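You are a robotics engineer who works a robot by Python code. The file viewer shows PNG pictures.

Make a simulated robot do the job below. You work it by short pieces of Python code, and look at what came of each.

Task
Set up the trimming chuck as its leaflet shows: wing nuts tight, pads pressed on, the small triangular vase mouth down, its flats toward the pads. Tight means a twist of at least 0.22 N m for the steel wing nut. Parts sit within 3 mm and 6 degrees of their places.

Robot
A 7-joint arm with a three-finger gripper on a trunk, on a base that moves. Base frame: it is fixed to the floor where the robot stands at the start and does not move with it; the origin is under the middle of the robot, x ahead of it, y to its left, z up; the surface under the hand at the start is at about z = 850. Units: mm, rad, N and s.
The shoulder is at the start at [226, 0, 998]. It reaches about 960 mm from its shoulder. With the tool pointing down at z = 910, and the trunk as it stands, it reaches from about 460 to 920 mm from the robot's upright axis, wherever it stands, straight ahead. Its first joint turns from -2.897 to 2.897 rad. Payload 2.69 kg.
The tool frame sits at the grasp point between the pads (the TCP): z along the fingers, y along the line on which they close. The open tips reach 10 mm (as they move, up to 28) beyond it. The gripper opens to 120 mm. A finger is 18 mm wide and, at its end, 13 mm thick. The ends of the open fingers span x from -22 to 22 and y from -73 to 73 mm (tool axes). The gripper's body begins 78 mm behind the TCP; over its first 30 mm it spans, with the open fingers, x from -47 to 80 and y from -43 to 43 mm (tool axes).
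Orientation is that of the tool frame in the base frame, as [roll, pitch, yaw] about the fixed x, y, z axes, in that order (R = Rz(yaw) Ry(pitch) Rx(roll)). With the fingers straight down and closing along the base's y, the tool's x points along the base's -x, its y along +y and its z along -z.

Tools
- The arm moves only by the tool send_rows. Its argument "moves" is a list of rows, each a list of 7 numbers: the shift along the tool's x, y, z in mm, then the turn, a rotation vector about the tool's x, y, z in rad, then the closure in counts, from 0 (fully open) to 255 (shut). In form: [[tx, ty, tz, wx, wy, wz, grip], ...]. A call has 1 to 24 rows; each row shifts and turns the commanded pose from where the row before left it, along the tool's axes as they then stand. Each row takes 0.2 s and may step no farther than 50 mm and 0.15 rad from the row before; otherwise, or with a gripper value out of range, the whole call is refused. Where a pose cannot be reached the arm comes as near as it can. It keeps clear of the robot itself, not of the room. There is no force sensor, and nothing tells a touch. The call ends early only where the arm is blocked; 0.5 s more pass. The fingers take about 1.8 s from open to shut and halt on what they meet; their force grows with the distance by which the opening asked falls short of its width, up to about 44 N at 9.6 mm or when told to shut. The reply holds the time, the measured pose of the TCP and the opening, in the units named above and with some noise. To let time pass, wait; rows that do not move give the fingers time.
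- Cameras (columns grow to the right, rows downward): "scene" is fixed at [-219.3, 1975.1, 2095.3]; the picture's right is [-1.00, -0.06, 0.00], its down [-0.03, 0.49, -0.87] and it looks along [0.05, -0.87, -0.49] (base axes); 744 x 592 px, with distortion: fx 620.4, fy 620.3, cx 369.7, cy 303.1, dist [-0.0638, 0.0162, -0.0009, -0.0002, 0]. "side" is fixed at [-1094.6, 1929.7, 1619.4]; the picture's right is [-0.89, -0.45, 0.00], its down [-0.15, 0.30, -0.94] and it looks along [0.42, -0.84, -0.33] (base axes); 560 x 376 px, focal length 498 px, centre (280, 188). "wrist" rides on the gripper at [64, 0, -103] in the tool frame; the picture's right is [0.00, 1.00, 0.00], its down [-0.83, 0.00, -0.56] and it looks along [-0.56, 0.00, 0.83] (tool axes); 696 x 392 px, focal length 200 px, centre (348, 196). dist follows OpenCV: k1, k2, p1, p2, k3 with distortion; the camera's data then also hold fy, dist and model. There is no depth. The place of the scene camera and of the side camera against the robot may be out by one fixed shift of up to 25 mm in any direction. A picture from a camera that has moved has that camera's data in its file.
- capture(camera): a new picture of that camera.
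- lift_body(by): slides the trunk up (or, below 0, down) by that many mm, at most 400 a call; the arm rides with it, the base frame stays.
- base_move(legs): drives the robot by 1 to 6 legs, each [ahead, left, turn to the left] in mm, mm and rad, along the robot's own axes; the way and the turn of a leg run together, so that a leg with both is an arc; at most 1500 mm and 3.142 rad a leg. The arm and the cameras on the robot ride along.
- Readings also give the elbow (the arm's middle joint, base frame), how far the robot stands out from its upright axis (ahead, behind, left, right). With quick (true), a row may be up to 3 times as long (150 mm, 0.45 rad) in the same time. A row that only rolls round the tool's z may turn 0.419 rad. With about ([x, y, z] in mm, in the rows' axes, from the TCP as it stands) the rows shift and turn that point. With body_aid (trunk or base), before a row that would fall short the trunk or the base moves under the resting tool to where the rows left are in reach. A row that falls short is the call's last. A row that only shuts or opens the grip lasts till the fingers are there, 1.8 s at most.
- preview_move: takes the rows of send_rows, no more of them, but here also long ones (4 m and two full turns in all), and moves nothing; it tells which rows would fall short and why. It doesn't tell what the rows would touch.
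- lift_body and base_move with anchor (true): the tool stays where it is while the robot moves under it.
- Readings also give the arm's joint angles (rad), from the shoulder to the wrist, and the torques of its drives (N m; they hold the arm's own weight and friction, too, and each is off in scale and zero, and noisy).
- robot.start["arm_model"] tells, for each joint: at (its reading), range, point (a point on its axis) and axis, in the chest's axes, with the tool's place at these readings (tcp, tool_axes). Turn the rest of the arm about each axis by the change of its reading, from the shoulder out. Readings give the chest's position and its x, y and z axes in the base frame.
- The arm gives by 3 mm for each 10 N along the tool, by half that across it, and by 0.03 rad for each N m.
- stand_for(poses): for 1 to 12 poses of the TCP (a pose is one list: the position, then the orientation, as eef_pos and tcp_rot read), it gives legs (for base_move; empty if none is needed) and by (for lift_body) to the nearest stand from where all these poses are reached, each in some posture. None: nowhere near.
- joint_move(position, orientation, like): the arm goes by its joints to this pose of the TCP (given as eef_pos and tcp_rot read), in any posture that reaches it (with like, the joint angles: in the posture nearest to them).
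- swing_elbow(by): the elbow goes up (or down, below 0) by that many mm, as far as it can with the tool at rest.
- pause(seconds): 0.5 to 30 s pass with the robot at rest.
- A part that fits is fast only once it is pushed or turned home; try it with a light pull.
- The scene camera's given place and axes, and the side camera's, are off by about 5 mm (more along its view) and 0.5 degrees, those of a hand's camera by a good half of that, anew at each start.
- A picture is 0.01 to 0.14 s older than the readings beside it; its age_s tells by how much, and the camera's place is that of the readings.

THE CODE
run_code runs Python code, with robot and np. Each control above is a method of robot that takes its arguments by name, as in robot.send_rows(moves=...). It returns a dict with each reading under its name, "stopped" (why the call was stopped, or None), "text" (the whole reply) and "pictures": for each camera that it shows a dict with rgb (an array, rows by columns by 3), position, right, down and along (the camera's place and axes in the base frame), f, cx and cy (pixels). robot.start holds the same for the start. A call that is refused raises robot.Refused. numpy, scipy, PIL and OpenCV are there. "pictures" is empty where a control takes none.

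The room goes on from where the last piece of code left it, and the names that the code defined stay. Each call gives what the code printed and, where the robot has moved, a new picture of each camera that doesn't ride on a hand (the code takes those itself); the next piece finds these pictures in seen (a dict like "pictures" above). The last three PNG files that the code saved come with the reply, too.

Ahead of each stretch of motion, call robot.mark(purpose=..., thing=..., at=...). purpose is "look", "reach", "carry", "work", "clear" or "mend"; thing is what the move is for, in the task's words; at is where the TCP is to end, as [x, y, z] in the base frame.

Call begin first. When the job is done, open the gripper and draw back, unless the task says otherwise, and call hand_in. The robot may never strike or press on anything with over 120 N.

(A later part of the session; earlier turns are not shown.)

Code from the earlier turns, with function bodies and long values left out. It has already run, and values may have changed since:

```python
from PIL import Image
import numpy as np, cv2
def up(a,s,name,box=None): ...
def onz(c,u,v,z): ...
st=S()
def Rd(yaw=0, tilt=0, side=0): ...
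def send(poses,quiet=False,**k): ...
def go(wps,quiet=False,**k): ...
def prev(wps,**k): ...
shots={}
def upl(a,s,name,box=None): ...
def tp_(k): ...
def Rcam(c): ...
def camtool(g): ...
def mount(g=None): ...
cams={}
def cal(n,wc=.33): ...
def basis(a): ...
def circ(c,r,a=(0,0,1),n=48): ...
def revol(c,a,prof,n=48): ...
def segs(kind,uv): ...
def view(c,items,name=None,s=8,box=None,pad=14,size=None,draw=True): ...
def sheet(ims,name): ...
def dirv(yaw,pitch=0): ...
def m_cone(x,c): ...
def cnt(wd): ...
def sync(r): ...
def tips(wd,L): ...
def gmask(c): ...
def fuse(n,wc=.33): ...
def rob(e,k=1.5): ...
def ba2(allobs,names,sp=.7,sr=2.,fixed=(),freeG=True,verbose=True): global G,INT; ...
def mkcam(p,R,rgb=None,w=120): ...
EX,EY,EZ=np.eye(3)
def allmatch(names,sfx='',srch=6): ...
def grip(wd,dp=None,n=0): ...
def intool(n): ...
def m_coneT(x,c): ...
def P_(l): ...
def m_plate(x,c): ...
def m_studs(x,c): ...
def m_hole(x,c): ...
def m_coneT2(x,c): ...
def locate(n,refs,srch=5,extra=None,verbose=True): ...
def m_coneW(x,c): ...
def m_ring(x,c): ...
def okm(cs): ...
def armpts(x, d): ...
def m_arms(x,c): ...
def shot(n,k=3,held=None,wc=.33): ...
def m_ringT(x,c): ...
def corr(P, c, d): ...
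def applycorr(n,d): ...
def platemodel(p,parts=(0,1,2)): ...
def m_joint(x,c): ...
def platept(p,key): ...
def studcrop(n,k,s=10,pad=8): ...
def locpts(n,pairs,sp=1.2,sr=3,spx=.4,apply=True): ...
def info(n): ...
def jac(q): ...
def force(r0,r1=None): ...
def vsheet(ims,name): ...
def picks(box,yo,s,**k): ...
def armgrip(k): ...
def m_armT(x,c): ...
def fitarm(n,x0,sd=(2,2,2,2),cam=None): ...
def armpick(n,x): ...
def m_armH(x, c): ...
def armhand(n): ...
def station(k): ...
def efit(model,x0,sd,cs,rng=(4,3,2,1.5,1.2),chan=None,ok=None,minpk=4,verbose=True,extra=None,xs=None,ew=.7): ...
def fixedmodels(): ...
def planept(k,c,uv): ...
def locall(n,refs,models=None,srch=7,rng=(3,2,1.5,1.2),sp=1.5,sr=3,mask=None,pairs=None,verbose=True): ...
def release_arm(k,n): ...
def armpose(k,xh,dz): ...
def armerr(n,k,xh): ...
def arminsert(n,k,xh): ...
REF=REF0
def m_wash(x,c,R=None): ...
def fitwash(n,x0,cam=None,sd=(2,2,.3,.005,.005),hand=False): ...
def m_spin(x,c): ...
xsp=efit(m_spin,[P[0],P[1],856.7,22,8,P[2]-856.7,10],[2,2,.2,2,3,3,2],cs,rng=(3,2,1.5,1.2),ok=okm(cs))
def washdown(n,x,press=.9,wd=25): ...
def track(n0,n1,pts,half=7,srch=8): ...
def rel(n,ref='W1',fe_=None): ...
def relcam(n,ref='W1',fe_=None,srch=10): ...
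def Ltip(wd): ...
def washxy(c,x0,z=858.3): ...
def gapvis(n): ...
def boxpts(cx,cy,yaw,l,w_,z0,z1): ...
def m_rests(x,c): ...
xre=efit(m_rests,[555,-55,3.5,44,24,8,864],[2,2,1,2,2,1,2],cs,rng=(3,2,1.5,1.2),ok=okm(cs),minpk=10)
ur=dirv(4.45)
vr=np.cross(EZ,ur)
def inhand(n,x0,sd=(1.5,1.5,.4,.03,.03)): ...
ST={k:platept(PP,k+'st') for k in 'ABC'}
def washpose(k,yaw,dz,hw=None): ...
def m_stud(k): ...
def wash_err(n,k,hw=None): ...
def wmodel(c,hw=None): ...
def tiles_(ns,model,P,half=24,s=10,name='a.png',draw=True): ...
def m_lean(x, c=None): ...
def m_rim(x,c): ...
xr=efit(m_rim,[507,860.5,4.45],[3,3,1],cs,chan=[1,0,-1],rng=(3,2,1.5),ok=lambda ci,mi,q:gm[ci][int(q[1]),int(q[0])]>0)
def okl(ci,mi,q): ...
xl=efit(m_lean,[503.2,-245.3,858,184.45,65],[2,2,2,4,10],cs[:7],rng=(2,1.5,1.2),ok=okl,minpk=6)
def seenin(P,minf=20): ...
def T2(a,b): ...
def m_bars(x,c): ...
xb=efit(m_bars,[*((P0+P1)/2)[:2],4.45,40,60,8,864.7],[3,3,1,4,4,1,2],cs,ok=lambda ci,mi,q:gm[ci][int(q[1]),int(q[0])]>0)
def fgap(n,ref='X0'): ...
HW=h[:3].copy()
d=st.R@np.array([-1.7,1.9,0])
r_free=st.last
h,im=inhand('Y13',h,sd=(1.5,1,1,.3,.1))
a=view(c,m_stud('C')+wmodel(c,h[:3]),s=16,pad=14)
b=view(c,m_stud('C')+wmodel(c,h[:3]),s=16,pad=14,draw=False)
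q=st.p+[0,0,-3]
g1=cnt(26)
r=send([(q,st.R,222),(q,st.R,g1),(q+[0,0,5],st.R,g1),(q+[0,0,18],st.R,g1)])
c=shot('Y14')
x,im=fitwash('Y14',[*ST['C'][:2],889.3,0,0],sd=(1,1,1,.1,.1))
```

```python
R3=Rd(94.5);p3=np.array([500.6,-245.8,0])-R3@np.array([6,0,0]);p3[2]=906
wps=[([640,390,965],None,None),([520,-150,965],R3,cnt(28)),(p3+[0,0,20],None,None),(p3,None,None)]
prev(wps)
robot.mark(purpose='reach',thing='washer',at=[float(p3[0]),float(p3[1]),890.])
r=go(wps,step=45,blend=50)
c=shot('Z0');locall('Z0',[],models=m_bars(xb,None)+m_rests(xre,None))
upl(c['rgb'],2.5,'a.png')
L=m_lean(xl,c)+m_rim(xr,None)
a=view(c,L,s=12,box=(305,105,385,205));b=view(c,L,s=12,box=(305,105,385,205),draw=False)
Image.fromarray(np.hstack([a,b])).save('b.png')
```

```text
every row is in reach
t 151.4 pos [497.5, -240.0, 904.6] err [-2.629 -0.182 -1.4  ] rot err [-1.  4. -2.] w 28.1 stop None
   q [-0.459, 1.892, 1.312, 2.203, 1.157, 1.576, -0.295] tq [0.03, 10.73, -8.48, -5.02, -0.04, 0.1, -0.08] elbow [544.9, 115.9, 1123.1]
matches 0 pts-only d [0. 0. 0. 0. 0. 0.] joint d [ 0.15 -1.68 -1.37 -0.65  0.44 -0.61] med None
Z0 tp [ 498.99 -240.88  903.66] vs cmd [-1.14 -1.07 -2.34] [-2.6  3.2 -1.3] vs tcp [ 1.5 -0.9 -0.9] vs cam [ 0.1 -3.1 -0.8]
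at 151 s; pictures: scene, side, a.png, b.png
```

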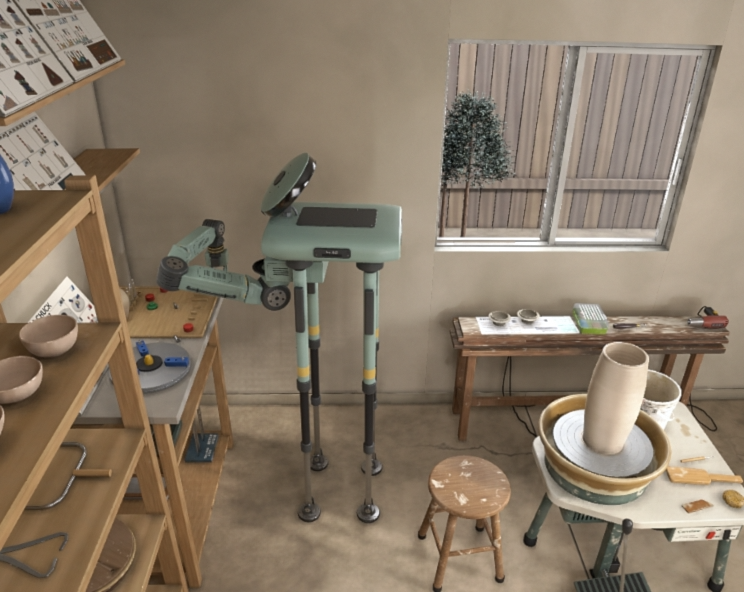

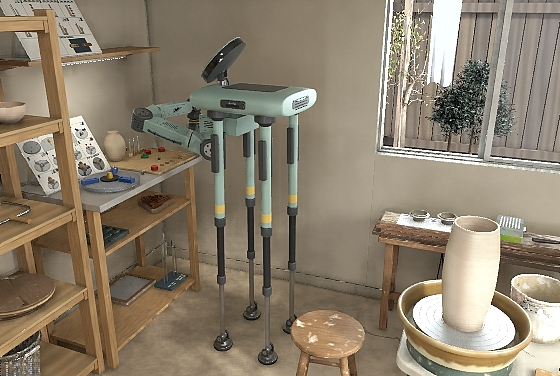

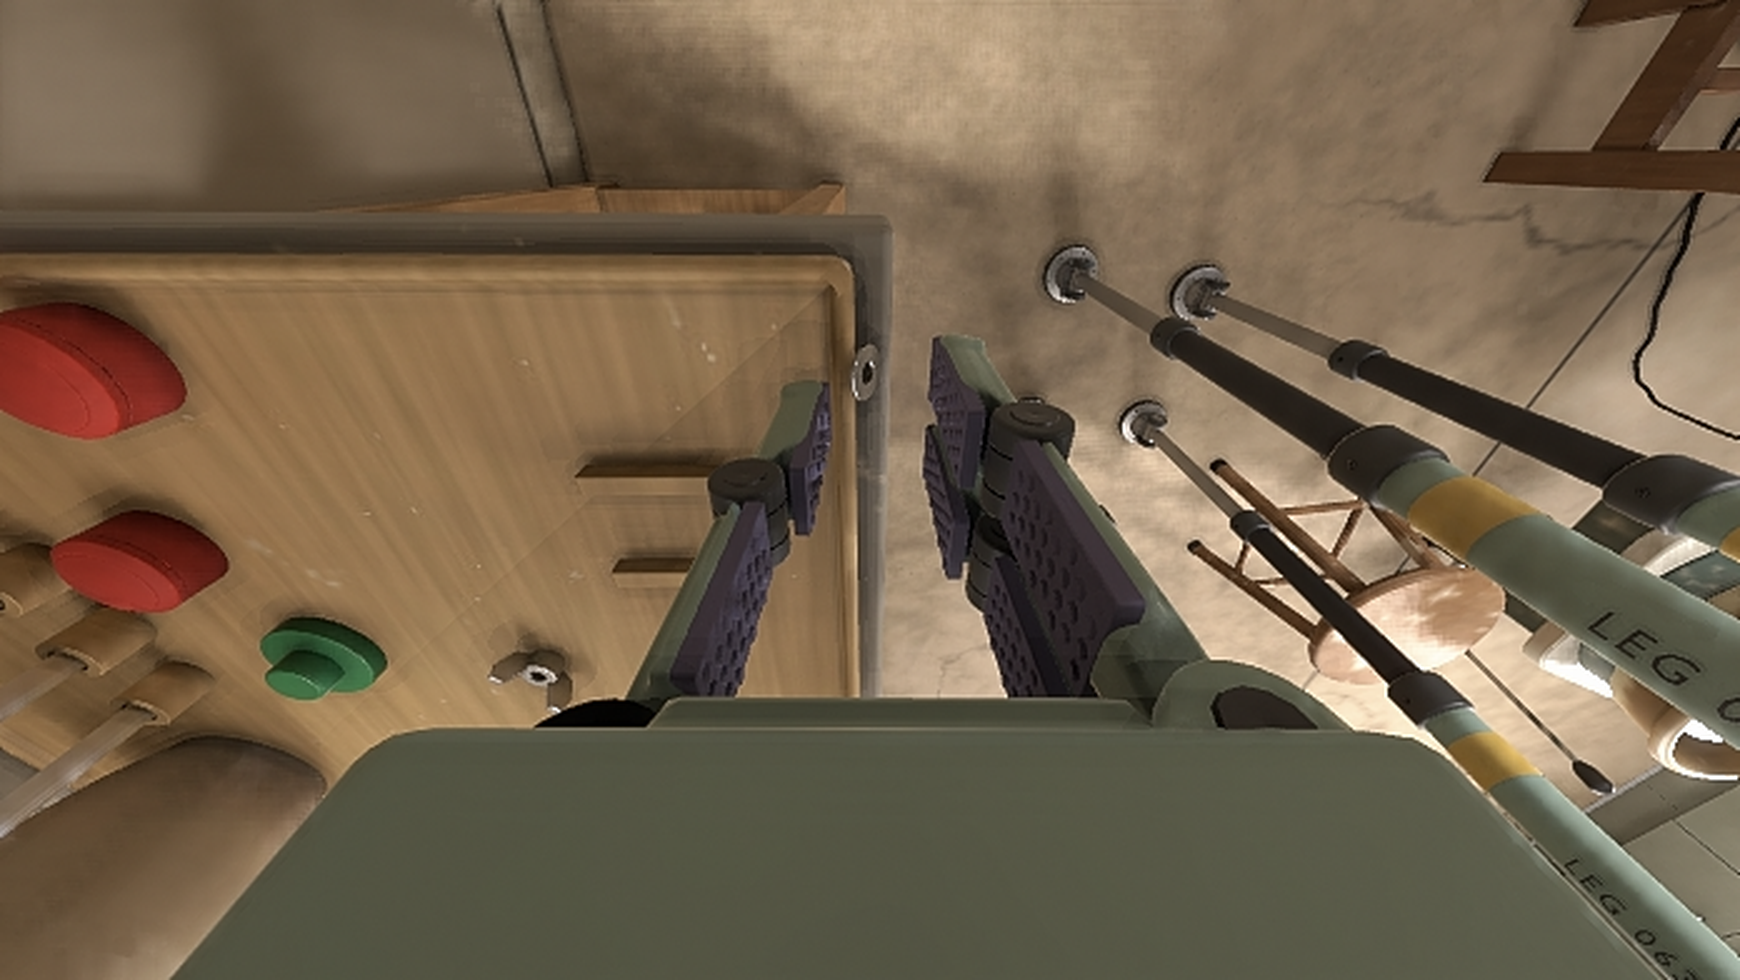

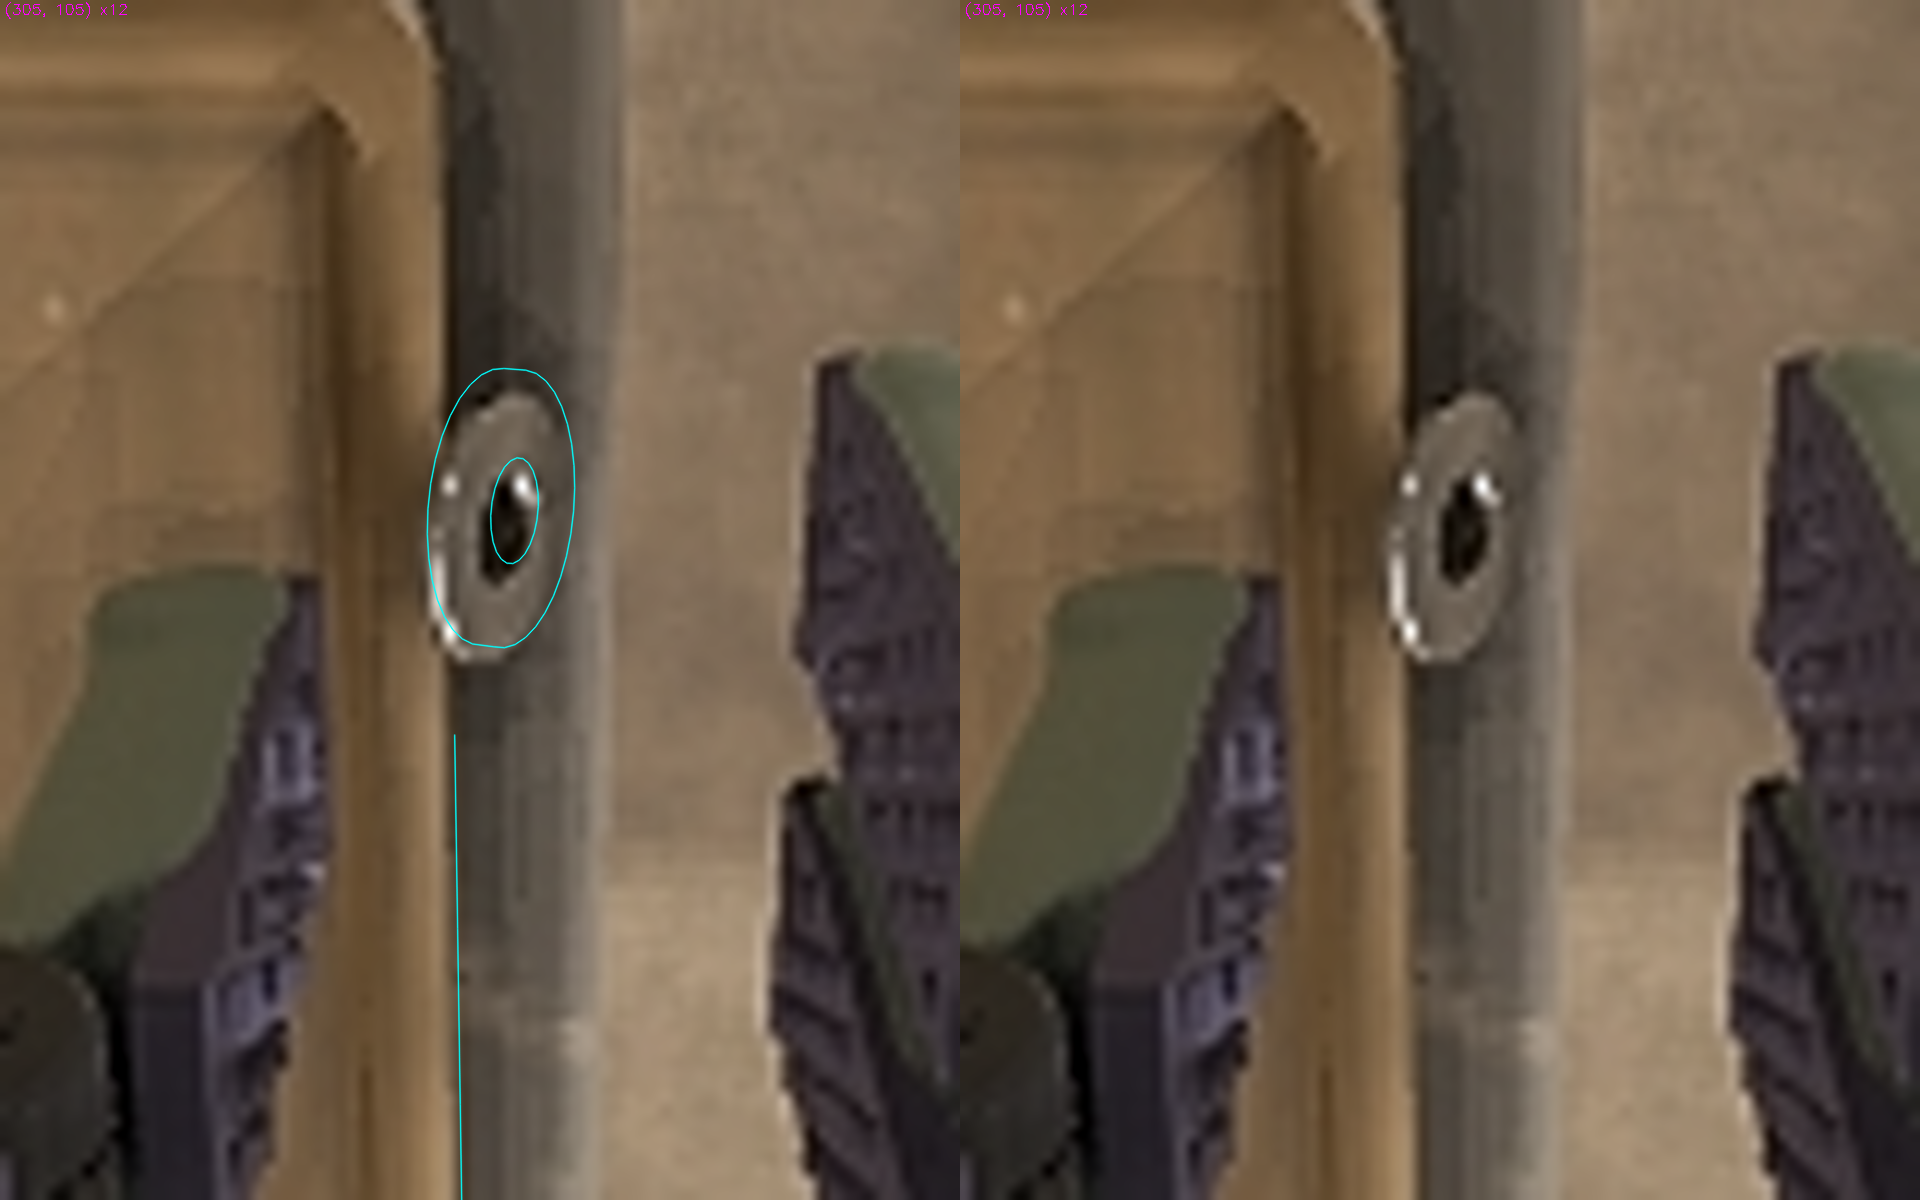

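```python
locall('Y9',[],models=m_bars(xb,None)+m_rests(xre,None),verbose=False);locall('Y7',[],models=m_bars(xb,None)+m_rests(xre,None),verbose=False)
for n in ['B7','B8']:
    cams[n+'r']=dict(cams[n]);shots[n+'r']=shots[n]
    locall(n+'r',[],models=m_bars(xb,None),verbose=True)
NS=['Z0','B8r','B7r','A3','w0','Y8','Y7','M2']
cs=[cams[n] for n in NS];gm=[gmask({**c,'held':None}) for c in cs]
def okl(ci,mi,q):
    c=cs[ci]
    if not gm[ci][int(q[1]),int(q[0])]: return False
    if c['position'][0]<540: return True
    P=onz(c,q[0],q[1],xr[1]);return (P-[xr[0],-245.7,xr[1]])@dirv(xr[2])<-.8
xl=efit(m_lean,[503.2,-245.0,856.5,184.5,66],[2,2,2,1,10],cs,rng=(2,1.5,1.2),ok=okl,minpk=5)
tiles_(NS,m_lean(xl)+m_rim(xr,None),xl[:3])
c=cams['Z0']
for nm,u,v,z in [('wall out',305+443/12,105+300/12,858),('rim in',305+325/12,105+300/12,860),('rim in foot',305+285/12,105+300/12,857),('bench edge',305+622/12,105+300/12,848)]:
    P=onz(c,u-.5,v-.5,z);print(nm,P.round(2),'u',round(-(P-xl[:3])@ur,2))
a=dirv(xl[3])*np.sin(np.radians(xl[4]))+EZ*np.cos(np.radians(xl[4]));up=EZ-a*(a@EZ);up/=np.linalg.norm(up)
print('bottom',xl[:3]-9*up-.8*a,'top',xl[:3]+9*up-.8*a,xl[:3]+9*up+.8*a)
```

```text
matches 0 pts-only d [0. 0. 0. 0. 0. 0.] joint d [-0.63 -0.06 -0.11  0.35  0.33 -0.47] med None
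B7r tp [ 656.43 -189.41  911.44] vs cmd [ 0.11 -1.02 -0.39] [-1.   1.6 -2.3] vs tcp [ 1.  -2.6 -1.1] vs cam [ 0.5 -2.3  1.7]
matches 0 pts-only d [0. 0. 0. 0. 0. 0.] joint d [-0.97 -1.19 -0.18 -0.21  0.09  0.25] med None
B8r tp [ 654.21 -187.96  887.02] vs cmd [-1.18 -0.57 -1.38] [-2.1  1.4 -1.1] vs tcp [-1.9 -1.3 -0.2] vs cam [ 0.2 -1.7  1. ]
fit [ 503.06  -245.116  855.922  184.417   66.725] 
  sd [0.07  0.103 0.113 0.443 0.549] n 330 medres 0.33
Traceback (most recent call last):
  File "code118", line 13, in <module>
    tiles_(NS,m_lean(xl)+m_rim(xr,None),xl[:3])
    ~~~~~~^^^^^^^^^^^^^^^^^^^^^^^^^^^^^^^^^^^^^
  File "code96", line 12, in tiles_
    a=view(cc,model,s=s,box=(u[0],u[1],u[0]+2*half,u[1]+2*half),draw=draw);cv2.putText(a,n,(4,40),0,.7,(255,0,255),2);ims.append(a)
  File "code18", line 65, in view
    im=cv2.resize(np.ascontiguousarray(c['rgb'][box[1]:box[3],box[0]:box[2]]),None,fx=s,fy=s,interpolation=cv2.INTER_CUBIC)
cv2.error: OpenCV(4.12.0) /io/opencv/modules/imgproc/src/resize.cpp:4208: error: (-215:Assertion failed) !ssize.empty() in function 'resize'
at 151 s; pictures: none, as the robot has not moved
```

```python
tiles_(['Z0','B8r','B7r','A3','w0','M2','M1','B1'],m_lean(xl)+m_rim(xr,None),xl[:3])
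c=cams['Z0']
for nm,u,v,z in [('wall out',305+443/12,105+300/12,858),('rim in',305+325/12,105+300/12,860),('rim in foot',305+285/12,105+300/12,857),('bench edge',305+622/12,105+300/12,848)]:
    P=onz(c,u-.5,v-.5,z);print(nm,P.round(2),'u',round(-(P-xl[:3])@ur,2))
a=dirv(xl[3])*np.sin(np.radians(xl[4]))+EZ*np.cos(np.radians(xl[4]));up=EZ-a*(a@EZ);up/=np.linalg.norm(up)
print('bottom',xl[:3]-9*up-.8*a,'top',xl[:3]+9*up-.8*a,xl[:3]+9*up+.8*a)
L=m_lean(xl,None)
a=view(cams['Y7'],L,s=12,box=(240,0,320,36));b=view(cams['Y7'],L,s=12,box=(240,0,320,36),draw=False)
Image.fromarray(np.hstack([a,b])).save('b.png')
```

```text
wall out [ 507.61 -260.03  858.  ] u -3.38
rim in [ 514.78 -260.    860.  ] u -10.53
rim in foot [ 517.43 -258.95  857.  ] u -13.25
bench edge [ 495.9 -258.2  848. ] u 8.15
bottom [ 500.247 -245.334  847.339] top [ 507.339 -244.786  863.874] [ 505.873 -244.899  864.506]
at 151 s; pictures: a.png, b.png
```

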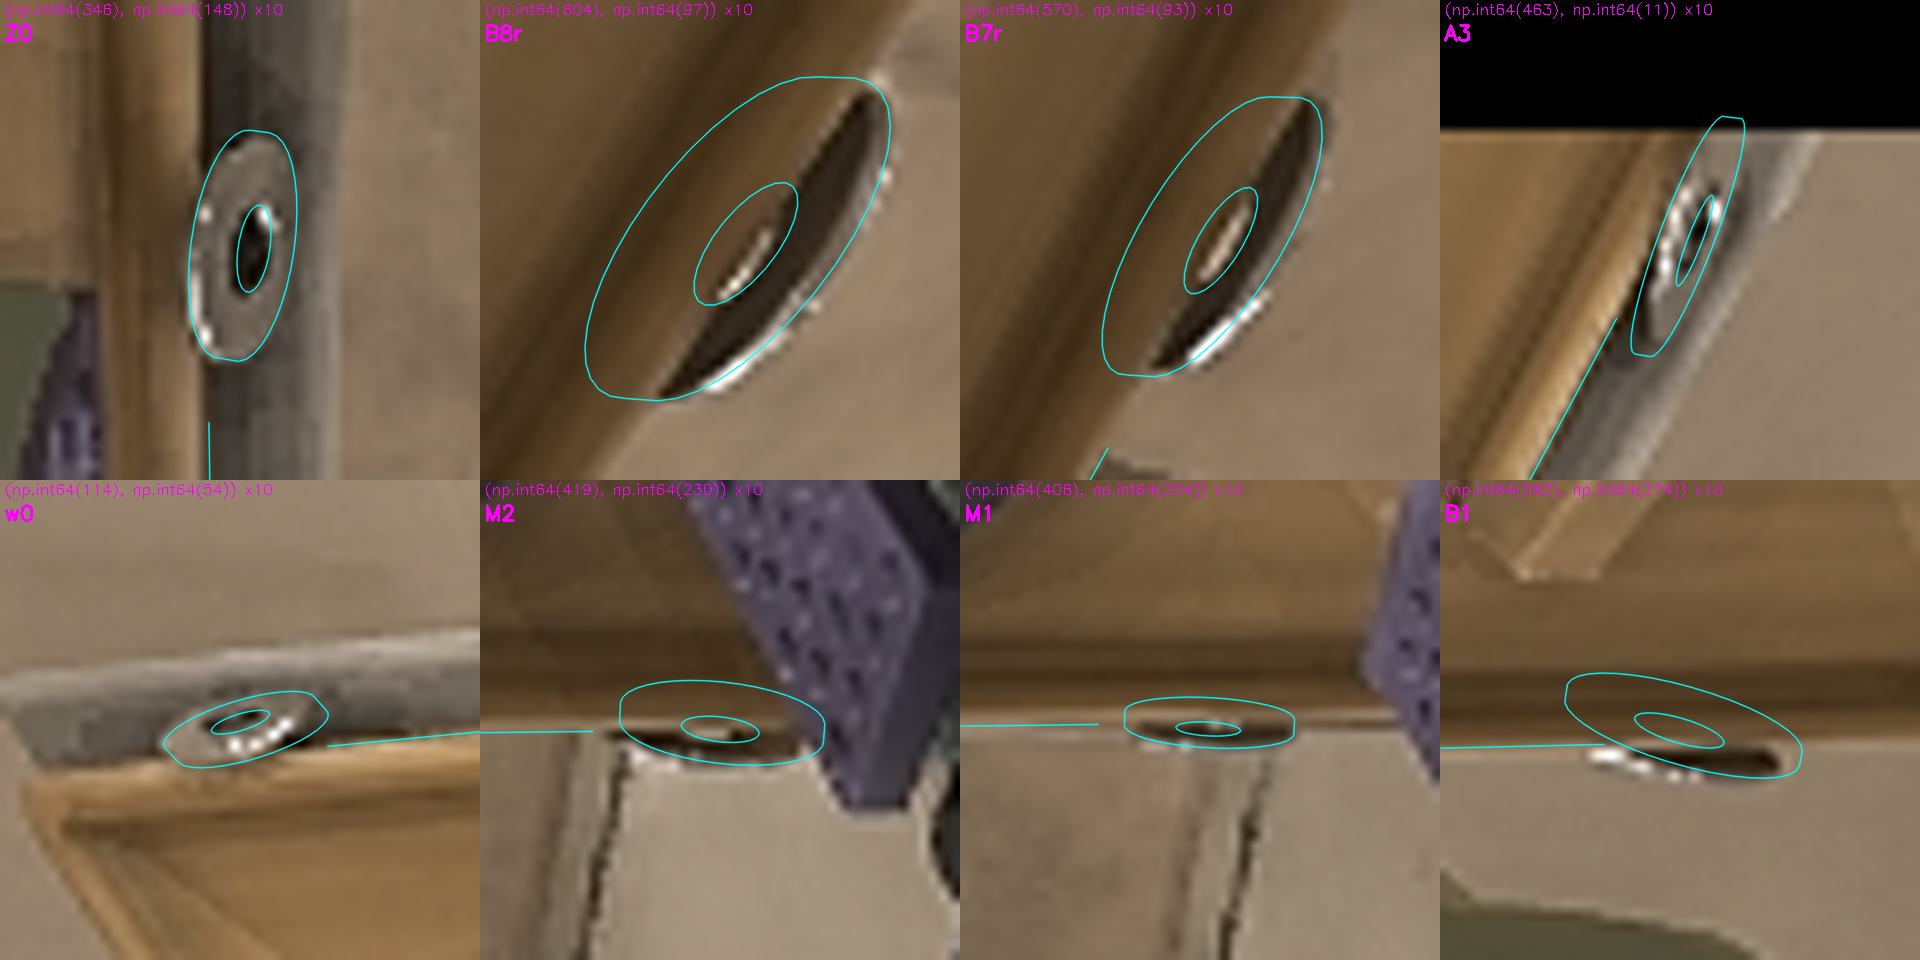

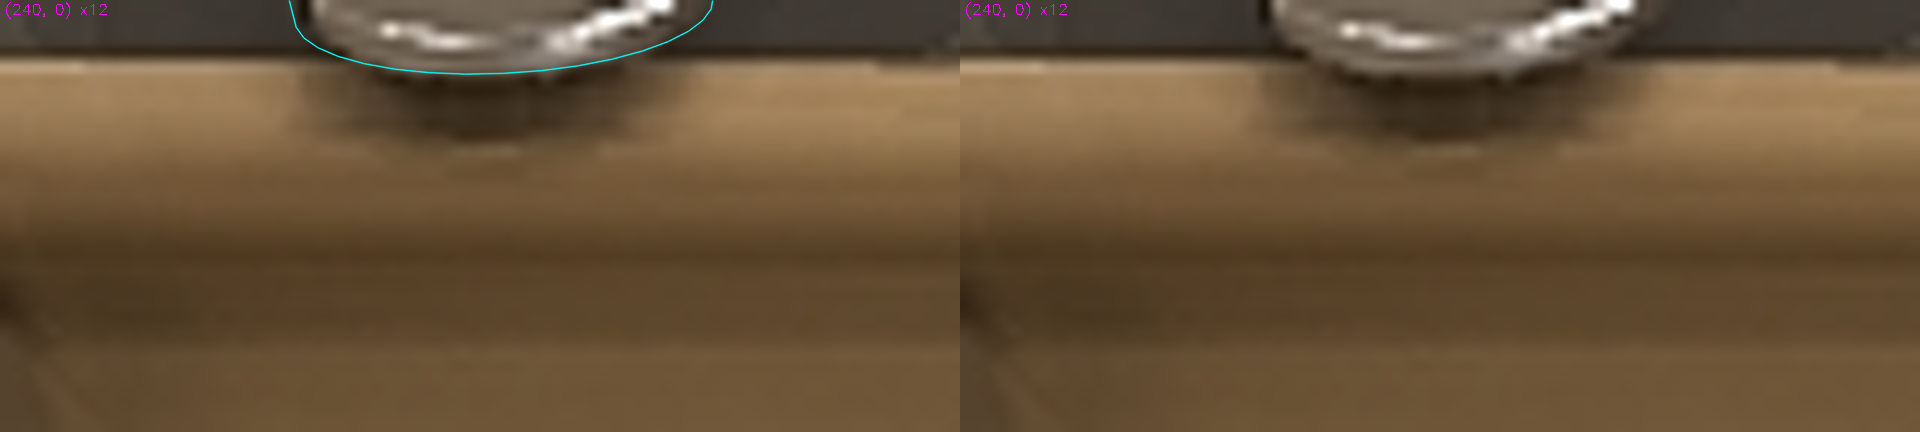

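```python
R3=Rd(94.5,0,8);WALL=np.array([506.45,-245.1,0])
pg=WALL-12.6*ur+6*vr+[0,0,887.4];print(pg,R3[:,2])
off=np.array([-1.0,-1.0,-1.5])
r=go([(pg-off+[0,0,5.5],R3,cnt(27))],step=6,rot=.05)
r_free=st.last
c=shot('Z1');locall('Z1',[],models=m_bars(xb,None)+m_rests(xre,None)+m_spin(xsp,None)+m_lean(xl,c))
print('true - goal',(c['tp']-pg).round(2))
L=m_lean(xl,c)+m_rim(xr,None)
a=view(c,L,s=12,box=(305,105,385,205));b=view(c,L,s=12,box=(305,105,385,205),draw=False)
Image.fromarray(np.hstack([a,b])).save('b.png')
```

```text
[ 493.422 -240.096  887.4  ] [ 0.139  0.011 -0.99 ]
t 152.8 pos [492.4, -237.6, 893.8] err [-2.022  1.496 -0.6  ] rot err [-2. -1. -1.] w 26.7 stop None
   q [-0.429, 1.88, 1.3, 2.299, 1.292, 1.613, -0.414] tq [0.73, 10.23, -7.41, -5.67, 0.16, 0.23, -0.07] elbow [549.1, 107.6, 1116.1]
matches 0 pts-only d [0. 0. 0. 0. 0. 0.] joint d [ 0.29 -1.41 -0.34 -0.41 -0.24  1.97] med None
Z1 tp [ 493.9  -239.5   893.24] vs cmd [-0.52 -0.41 -1.16] [-2.6 -1.1  1.1] vs tcp [ 1.5 -1.9 -0.6] vs cam [-0.1 -1.9  0.7]
true - goal [0.48 0.59 5.84]
at 153 s; pictures: scene, side, b.png
```

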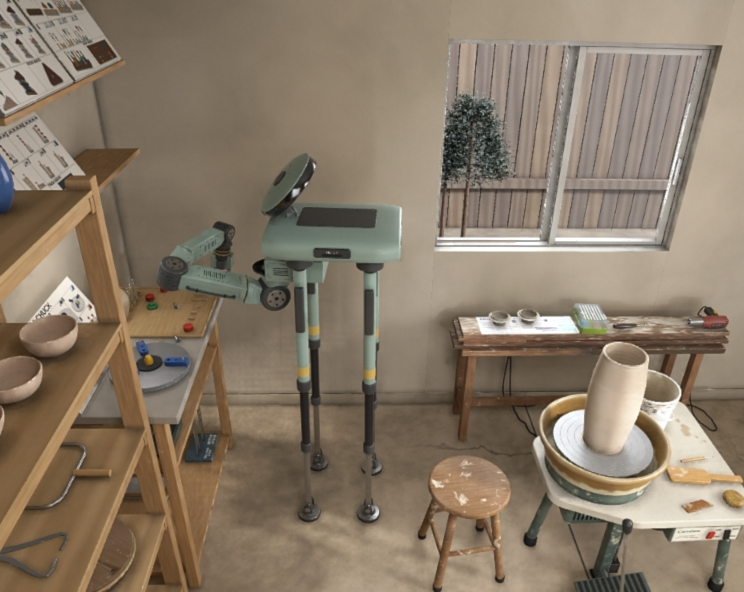

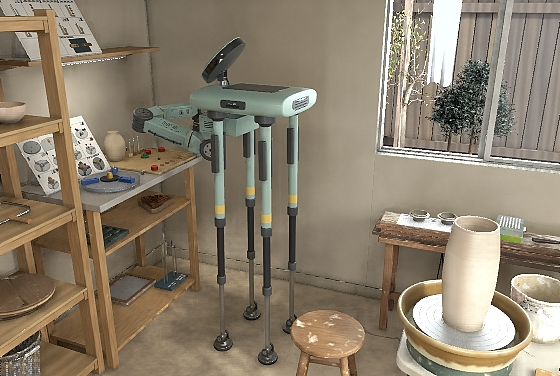

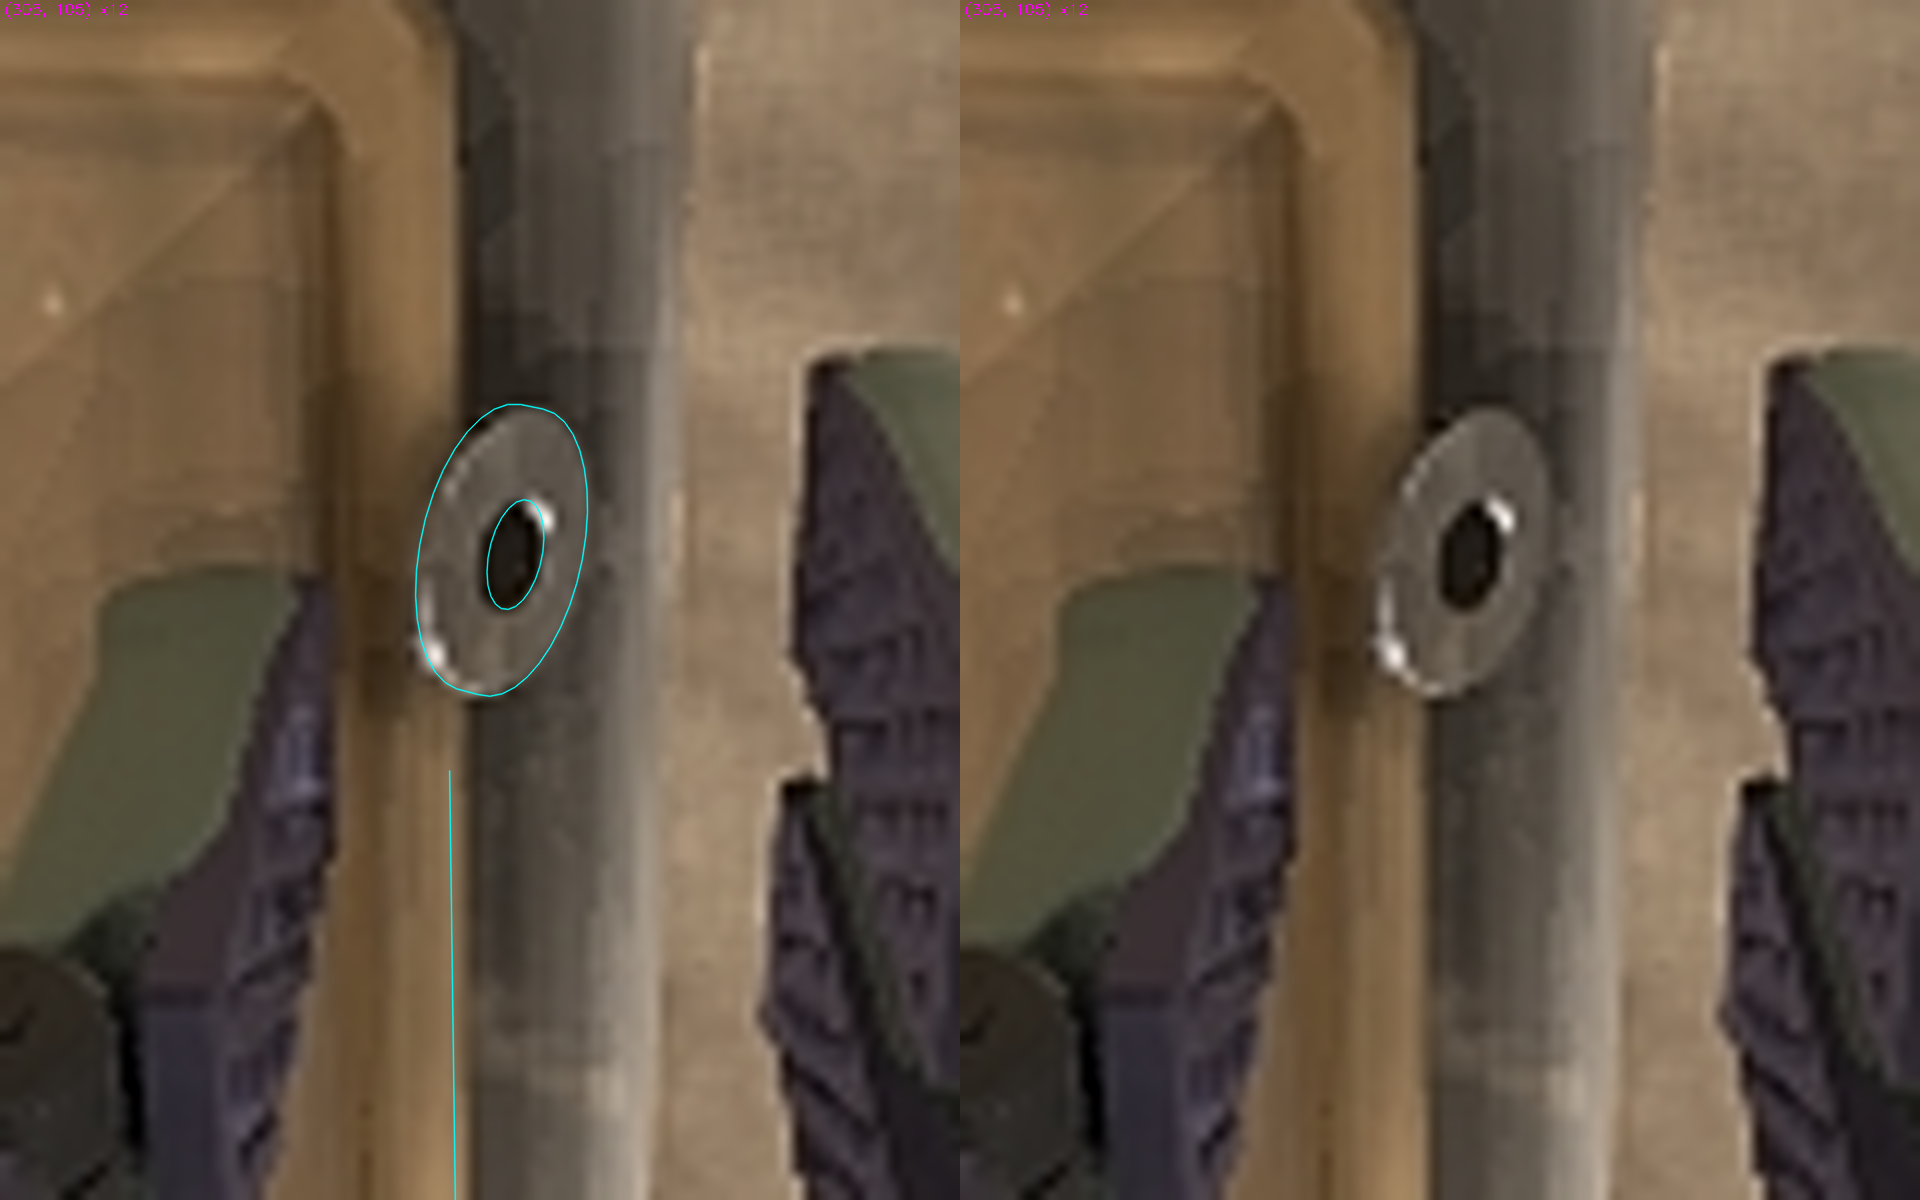

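```python
def locw3(n,lean=True):
    c=cams[n];locall(n,[],models=m_bars(xb,None)+m_rests(xre,None)+m_spin(xsp,None)+(m_lean(xl,c) if lean else []));print('true - goal',(c['tp']-pg).round(2))
    L=m_lean(xl,c)
    a=view(c,L,s=12,box=(305,105,385,205));b=view(c,L,s=12,box=(305,105,385,205),draw=False)
    Image.fromarray(np.hstack([a,b])).save('b.png')
r=go([(st.p+[-.2,-.4,-6.0],None,None)],step=3)
force(r_free)
c=shot('Z2');locw3('Z2')
```

```text
t 153.8 pos [493.1, -239.1, 889.0] err [-1.122  0.396  0.6  ] rot err [-2.  1. -1.] w 26.7 stop None
   q [-0.428, 1.876, 1.312, 2.306, 1.302, 1.604, -0.419] tq [1.32, 10.47, -7.54, -4.85, 0.12, 0.21, -0.12] elbow [549.1, 110.5, 1115.3]
  force on hand [ 0.8 -0.   0.2] dtq [ 0.59  0.24 -0.13  0.82 -0.04 -0.02 -0.05]
matches 0 pts-only d [0. 0. 0. 0. 0. 0.] joint d [ 0.44 -0.85 -0.72 -0.98  1.01  1.47] med None
Z2 tp [ 493.41 -239.87  888.13] vs cmd [-0.82 -0.38 -0.27] [-3.1  1.   0.9] vs tcp [ 0.3 -0.8 -0.9] vs cam [ 1.8 -1.4 -1. ]
true - goal [-0.02  0.22  0.73]
at 154 s; pictures: scene, side, b.png
```

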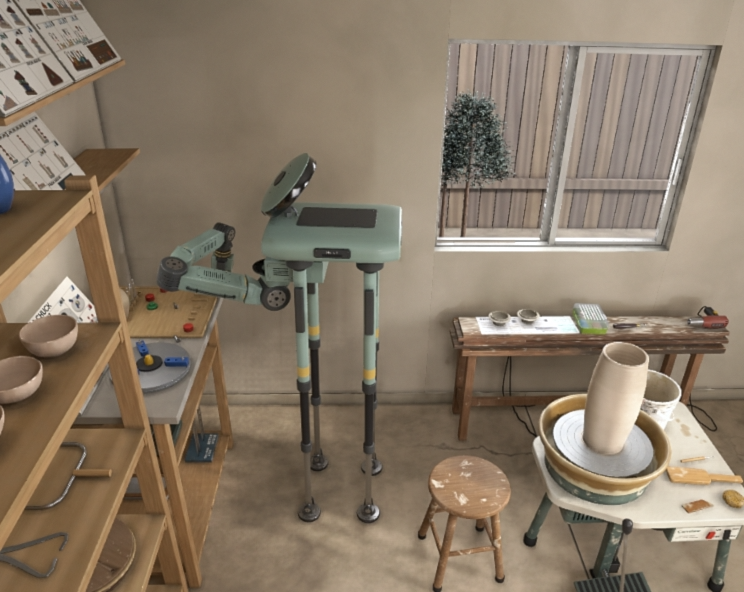

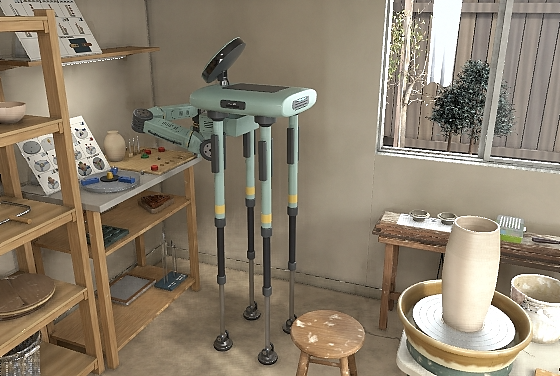

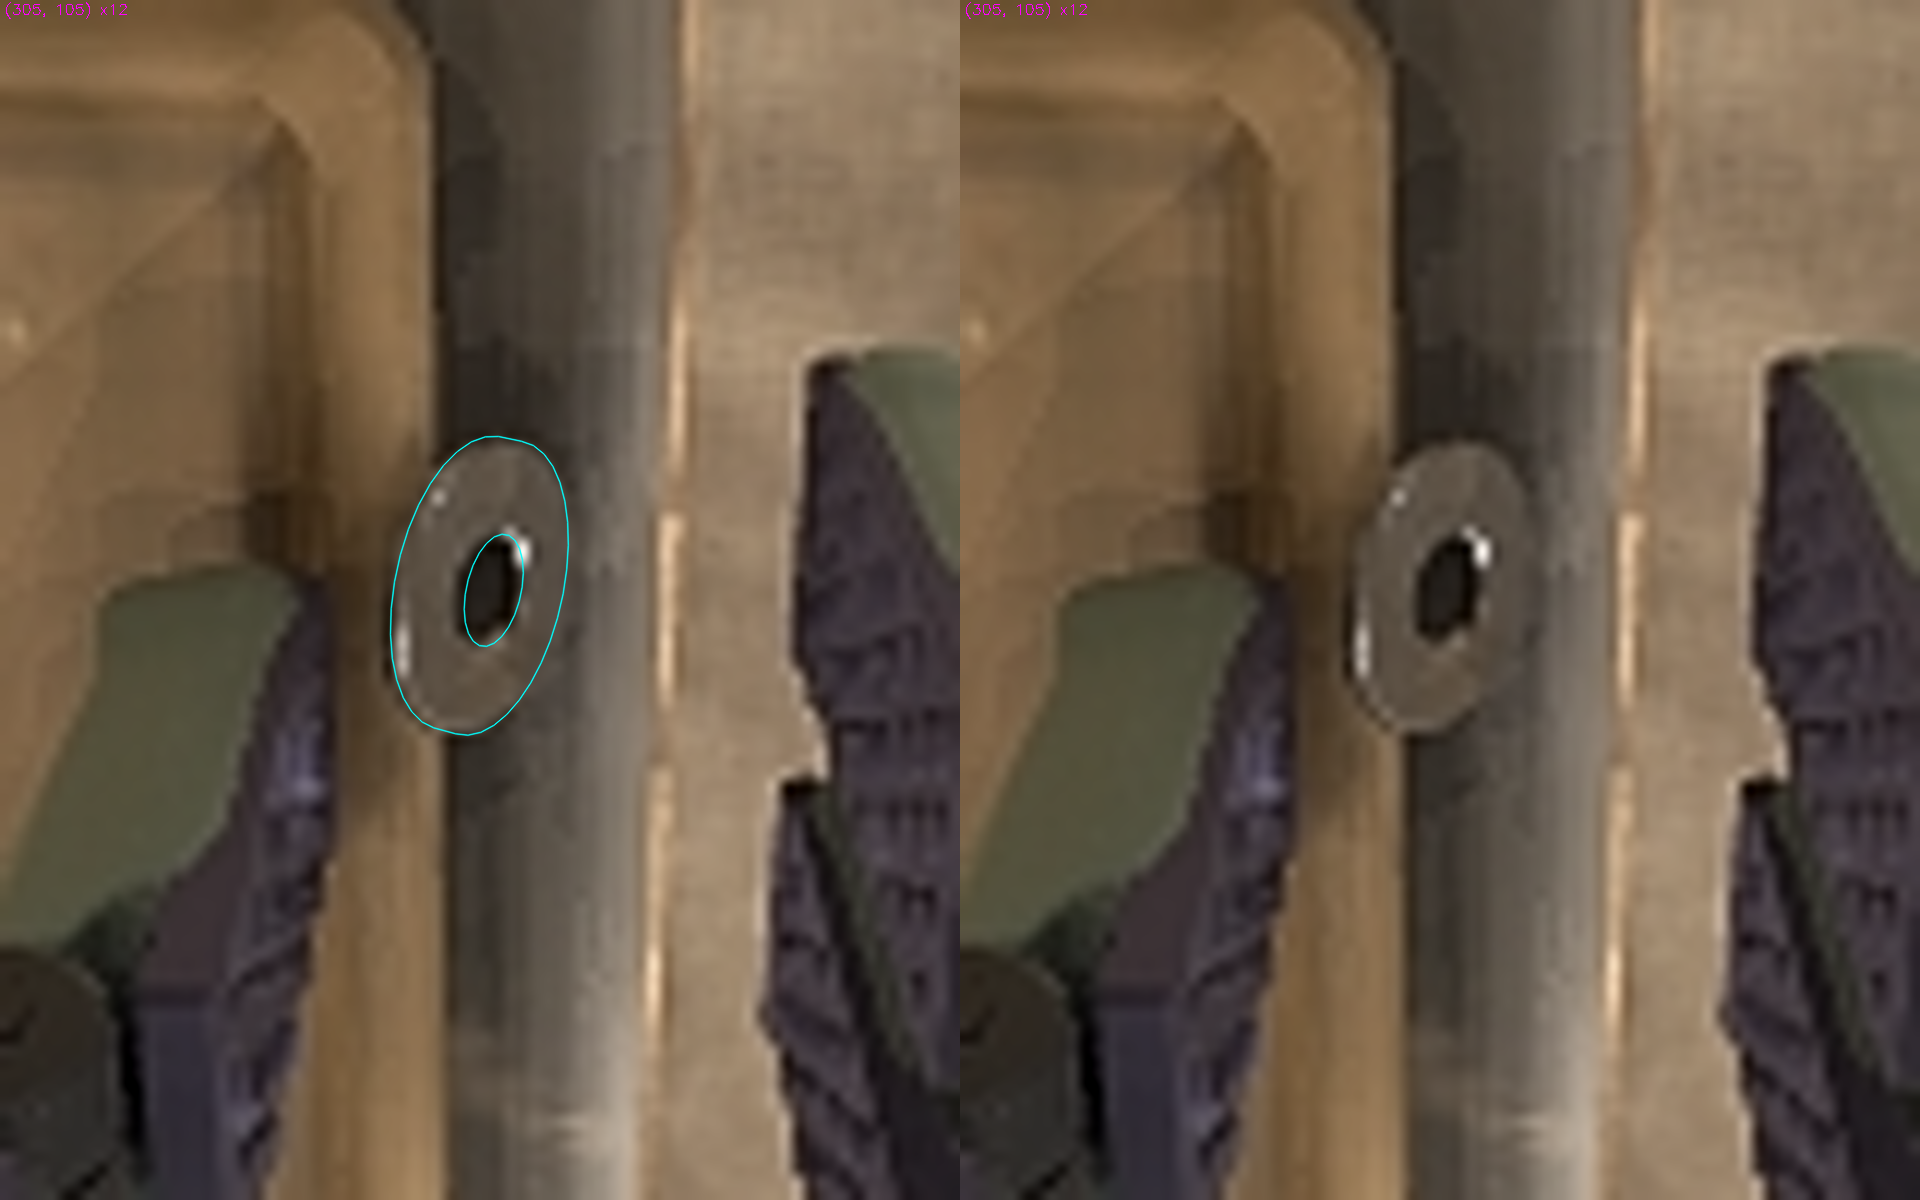

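```python
q=st.p+[0,0,-1.2]
r=send([(q,R3,cnt(27)),(q,R3,cnt(22)),(q,R3,cnt(17)),(q,R3,cnt(12))])
force(r_free)
c=shot('Z3');locw3('Z3',False)
x3=efit(m_lean,[*(xl[:3]-1.8*ur+[0,0,.5]),184.5,78],[1.5,1,.5,4,8],[c],rng=(2,1.5,1.2),ok=lambda ci,mi,q,m=gmask({**c,'w':c['w']+2}):m[int(q[1]),int(q[0])]>0)
```

```text
t 155.3 pos [492.6, -236.3, 888.2] err [-1.622  3.196  1.   ] rot err [-2. -2. -2.] w 11.2 stop None
   q [-0.429, 1.876, 1.314, 2.309, 1.306, 1.602, -0.419] tq [0.85, 10.23, -7.23, -4.84, 0.29, 0.27, -0.18] elbow [550.2, 113.6, 1115.2]
  force on hand [-0.1 -0.1  1.3] dtq [ 0.12  0.    0.18  0.83  0.13  0.04 -0.11]
matches 0 pts-only d [0. 0. 0. 0. 0. 0.] joint d [ 0.16 -1.37 -0.62  0.06 -0.21 -0.78] med None
Z3 tp [ 493.17 -238.46  887.14] vs cmd [-1.06  1.03 -0.06] [-1.5 -2.  -2.1] vs tcp [ 0.6 -2.2 -1.1] vs cam [ 1.  -2.9 -0.7]
true - goal [-0.26  1.63 -0.26]
fit [ 500.299 -244.72   856.407  184.245   82.481] 
  sd [0.103 0.294 0.487 1.098 1.115] n 60 medres 0.14
at 155 s; pictures: scene, side, b.png
```

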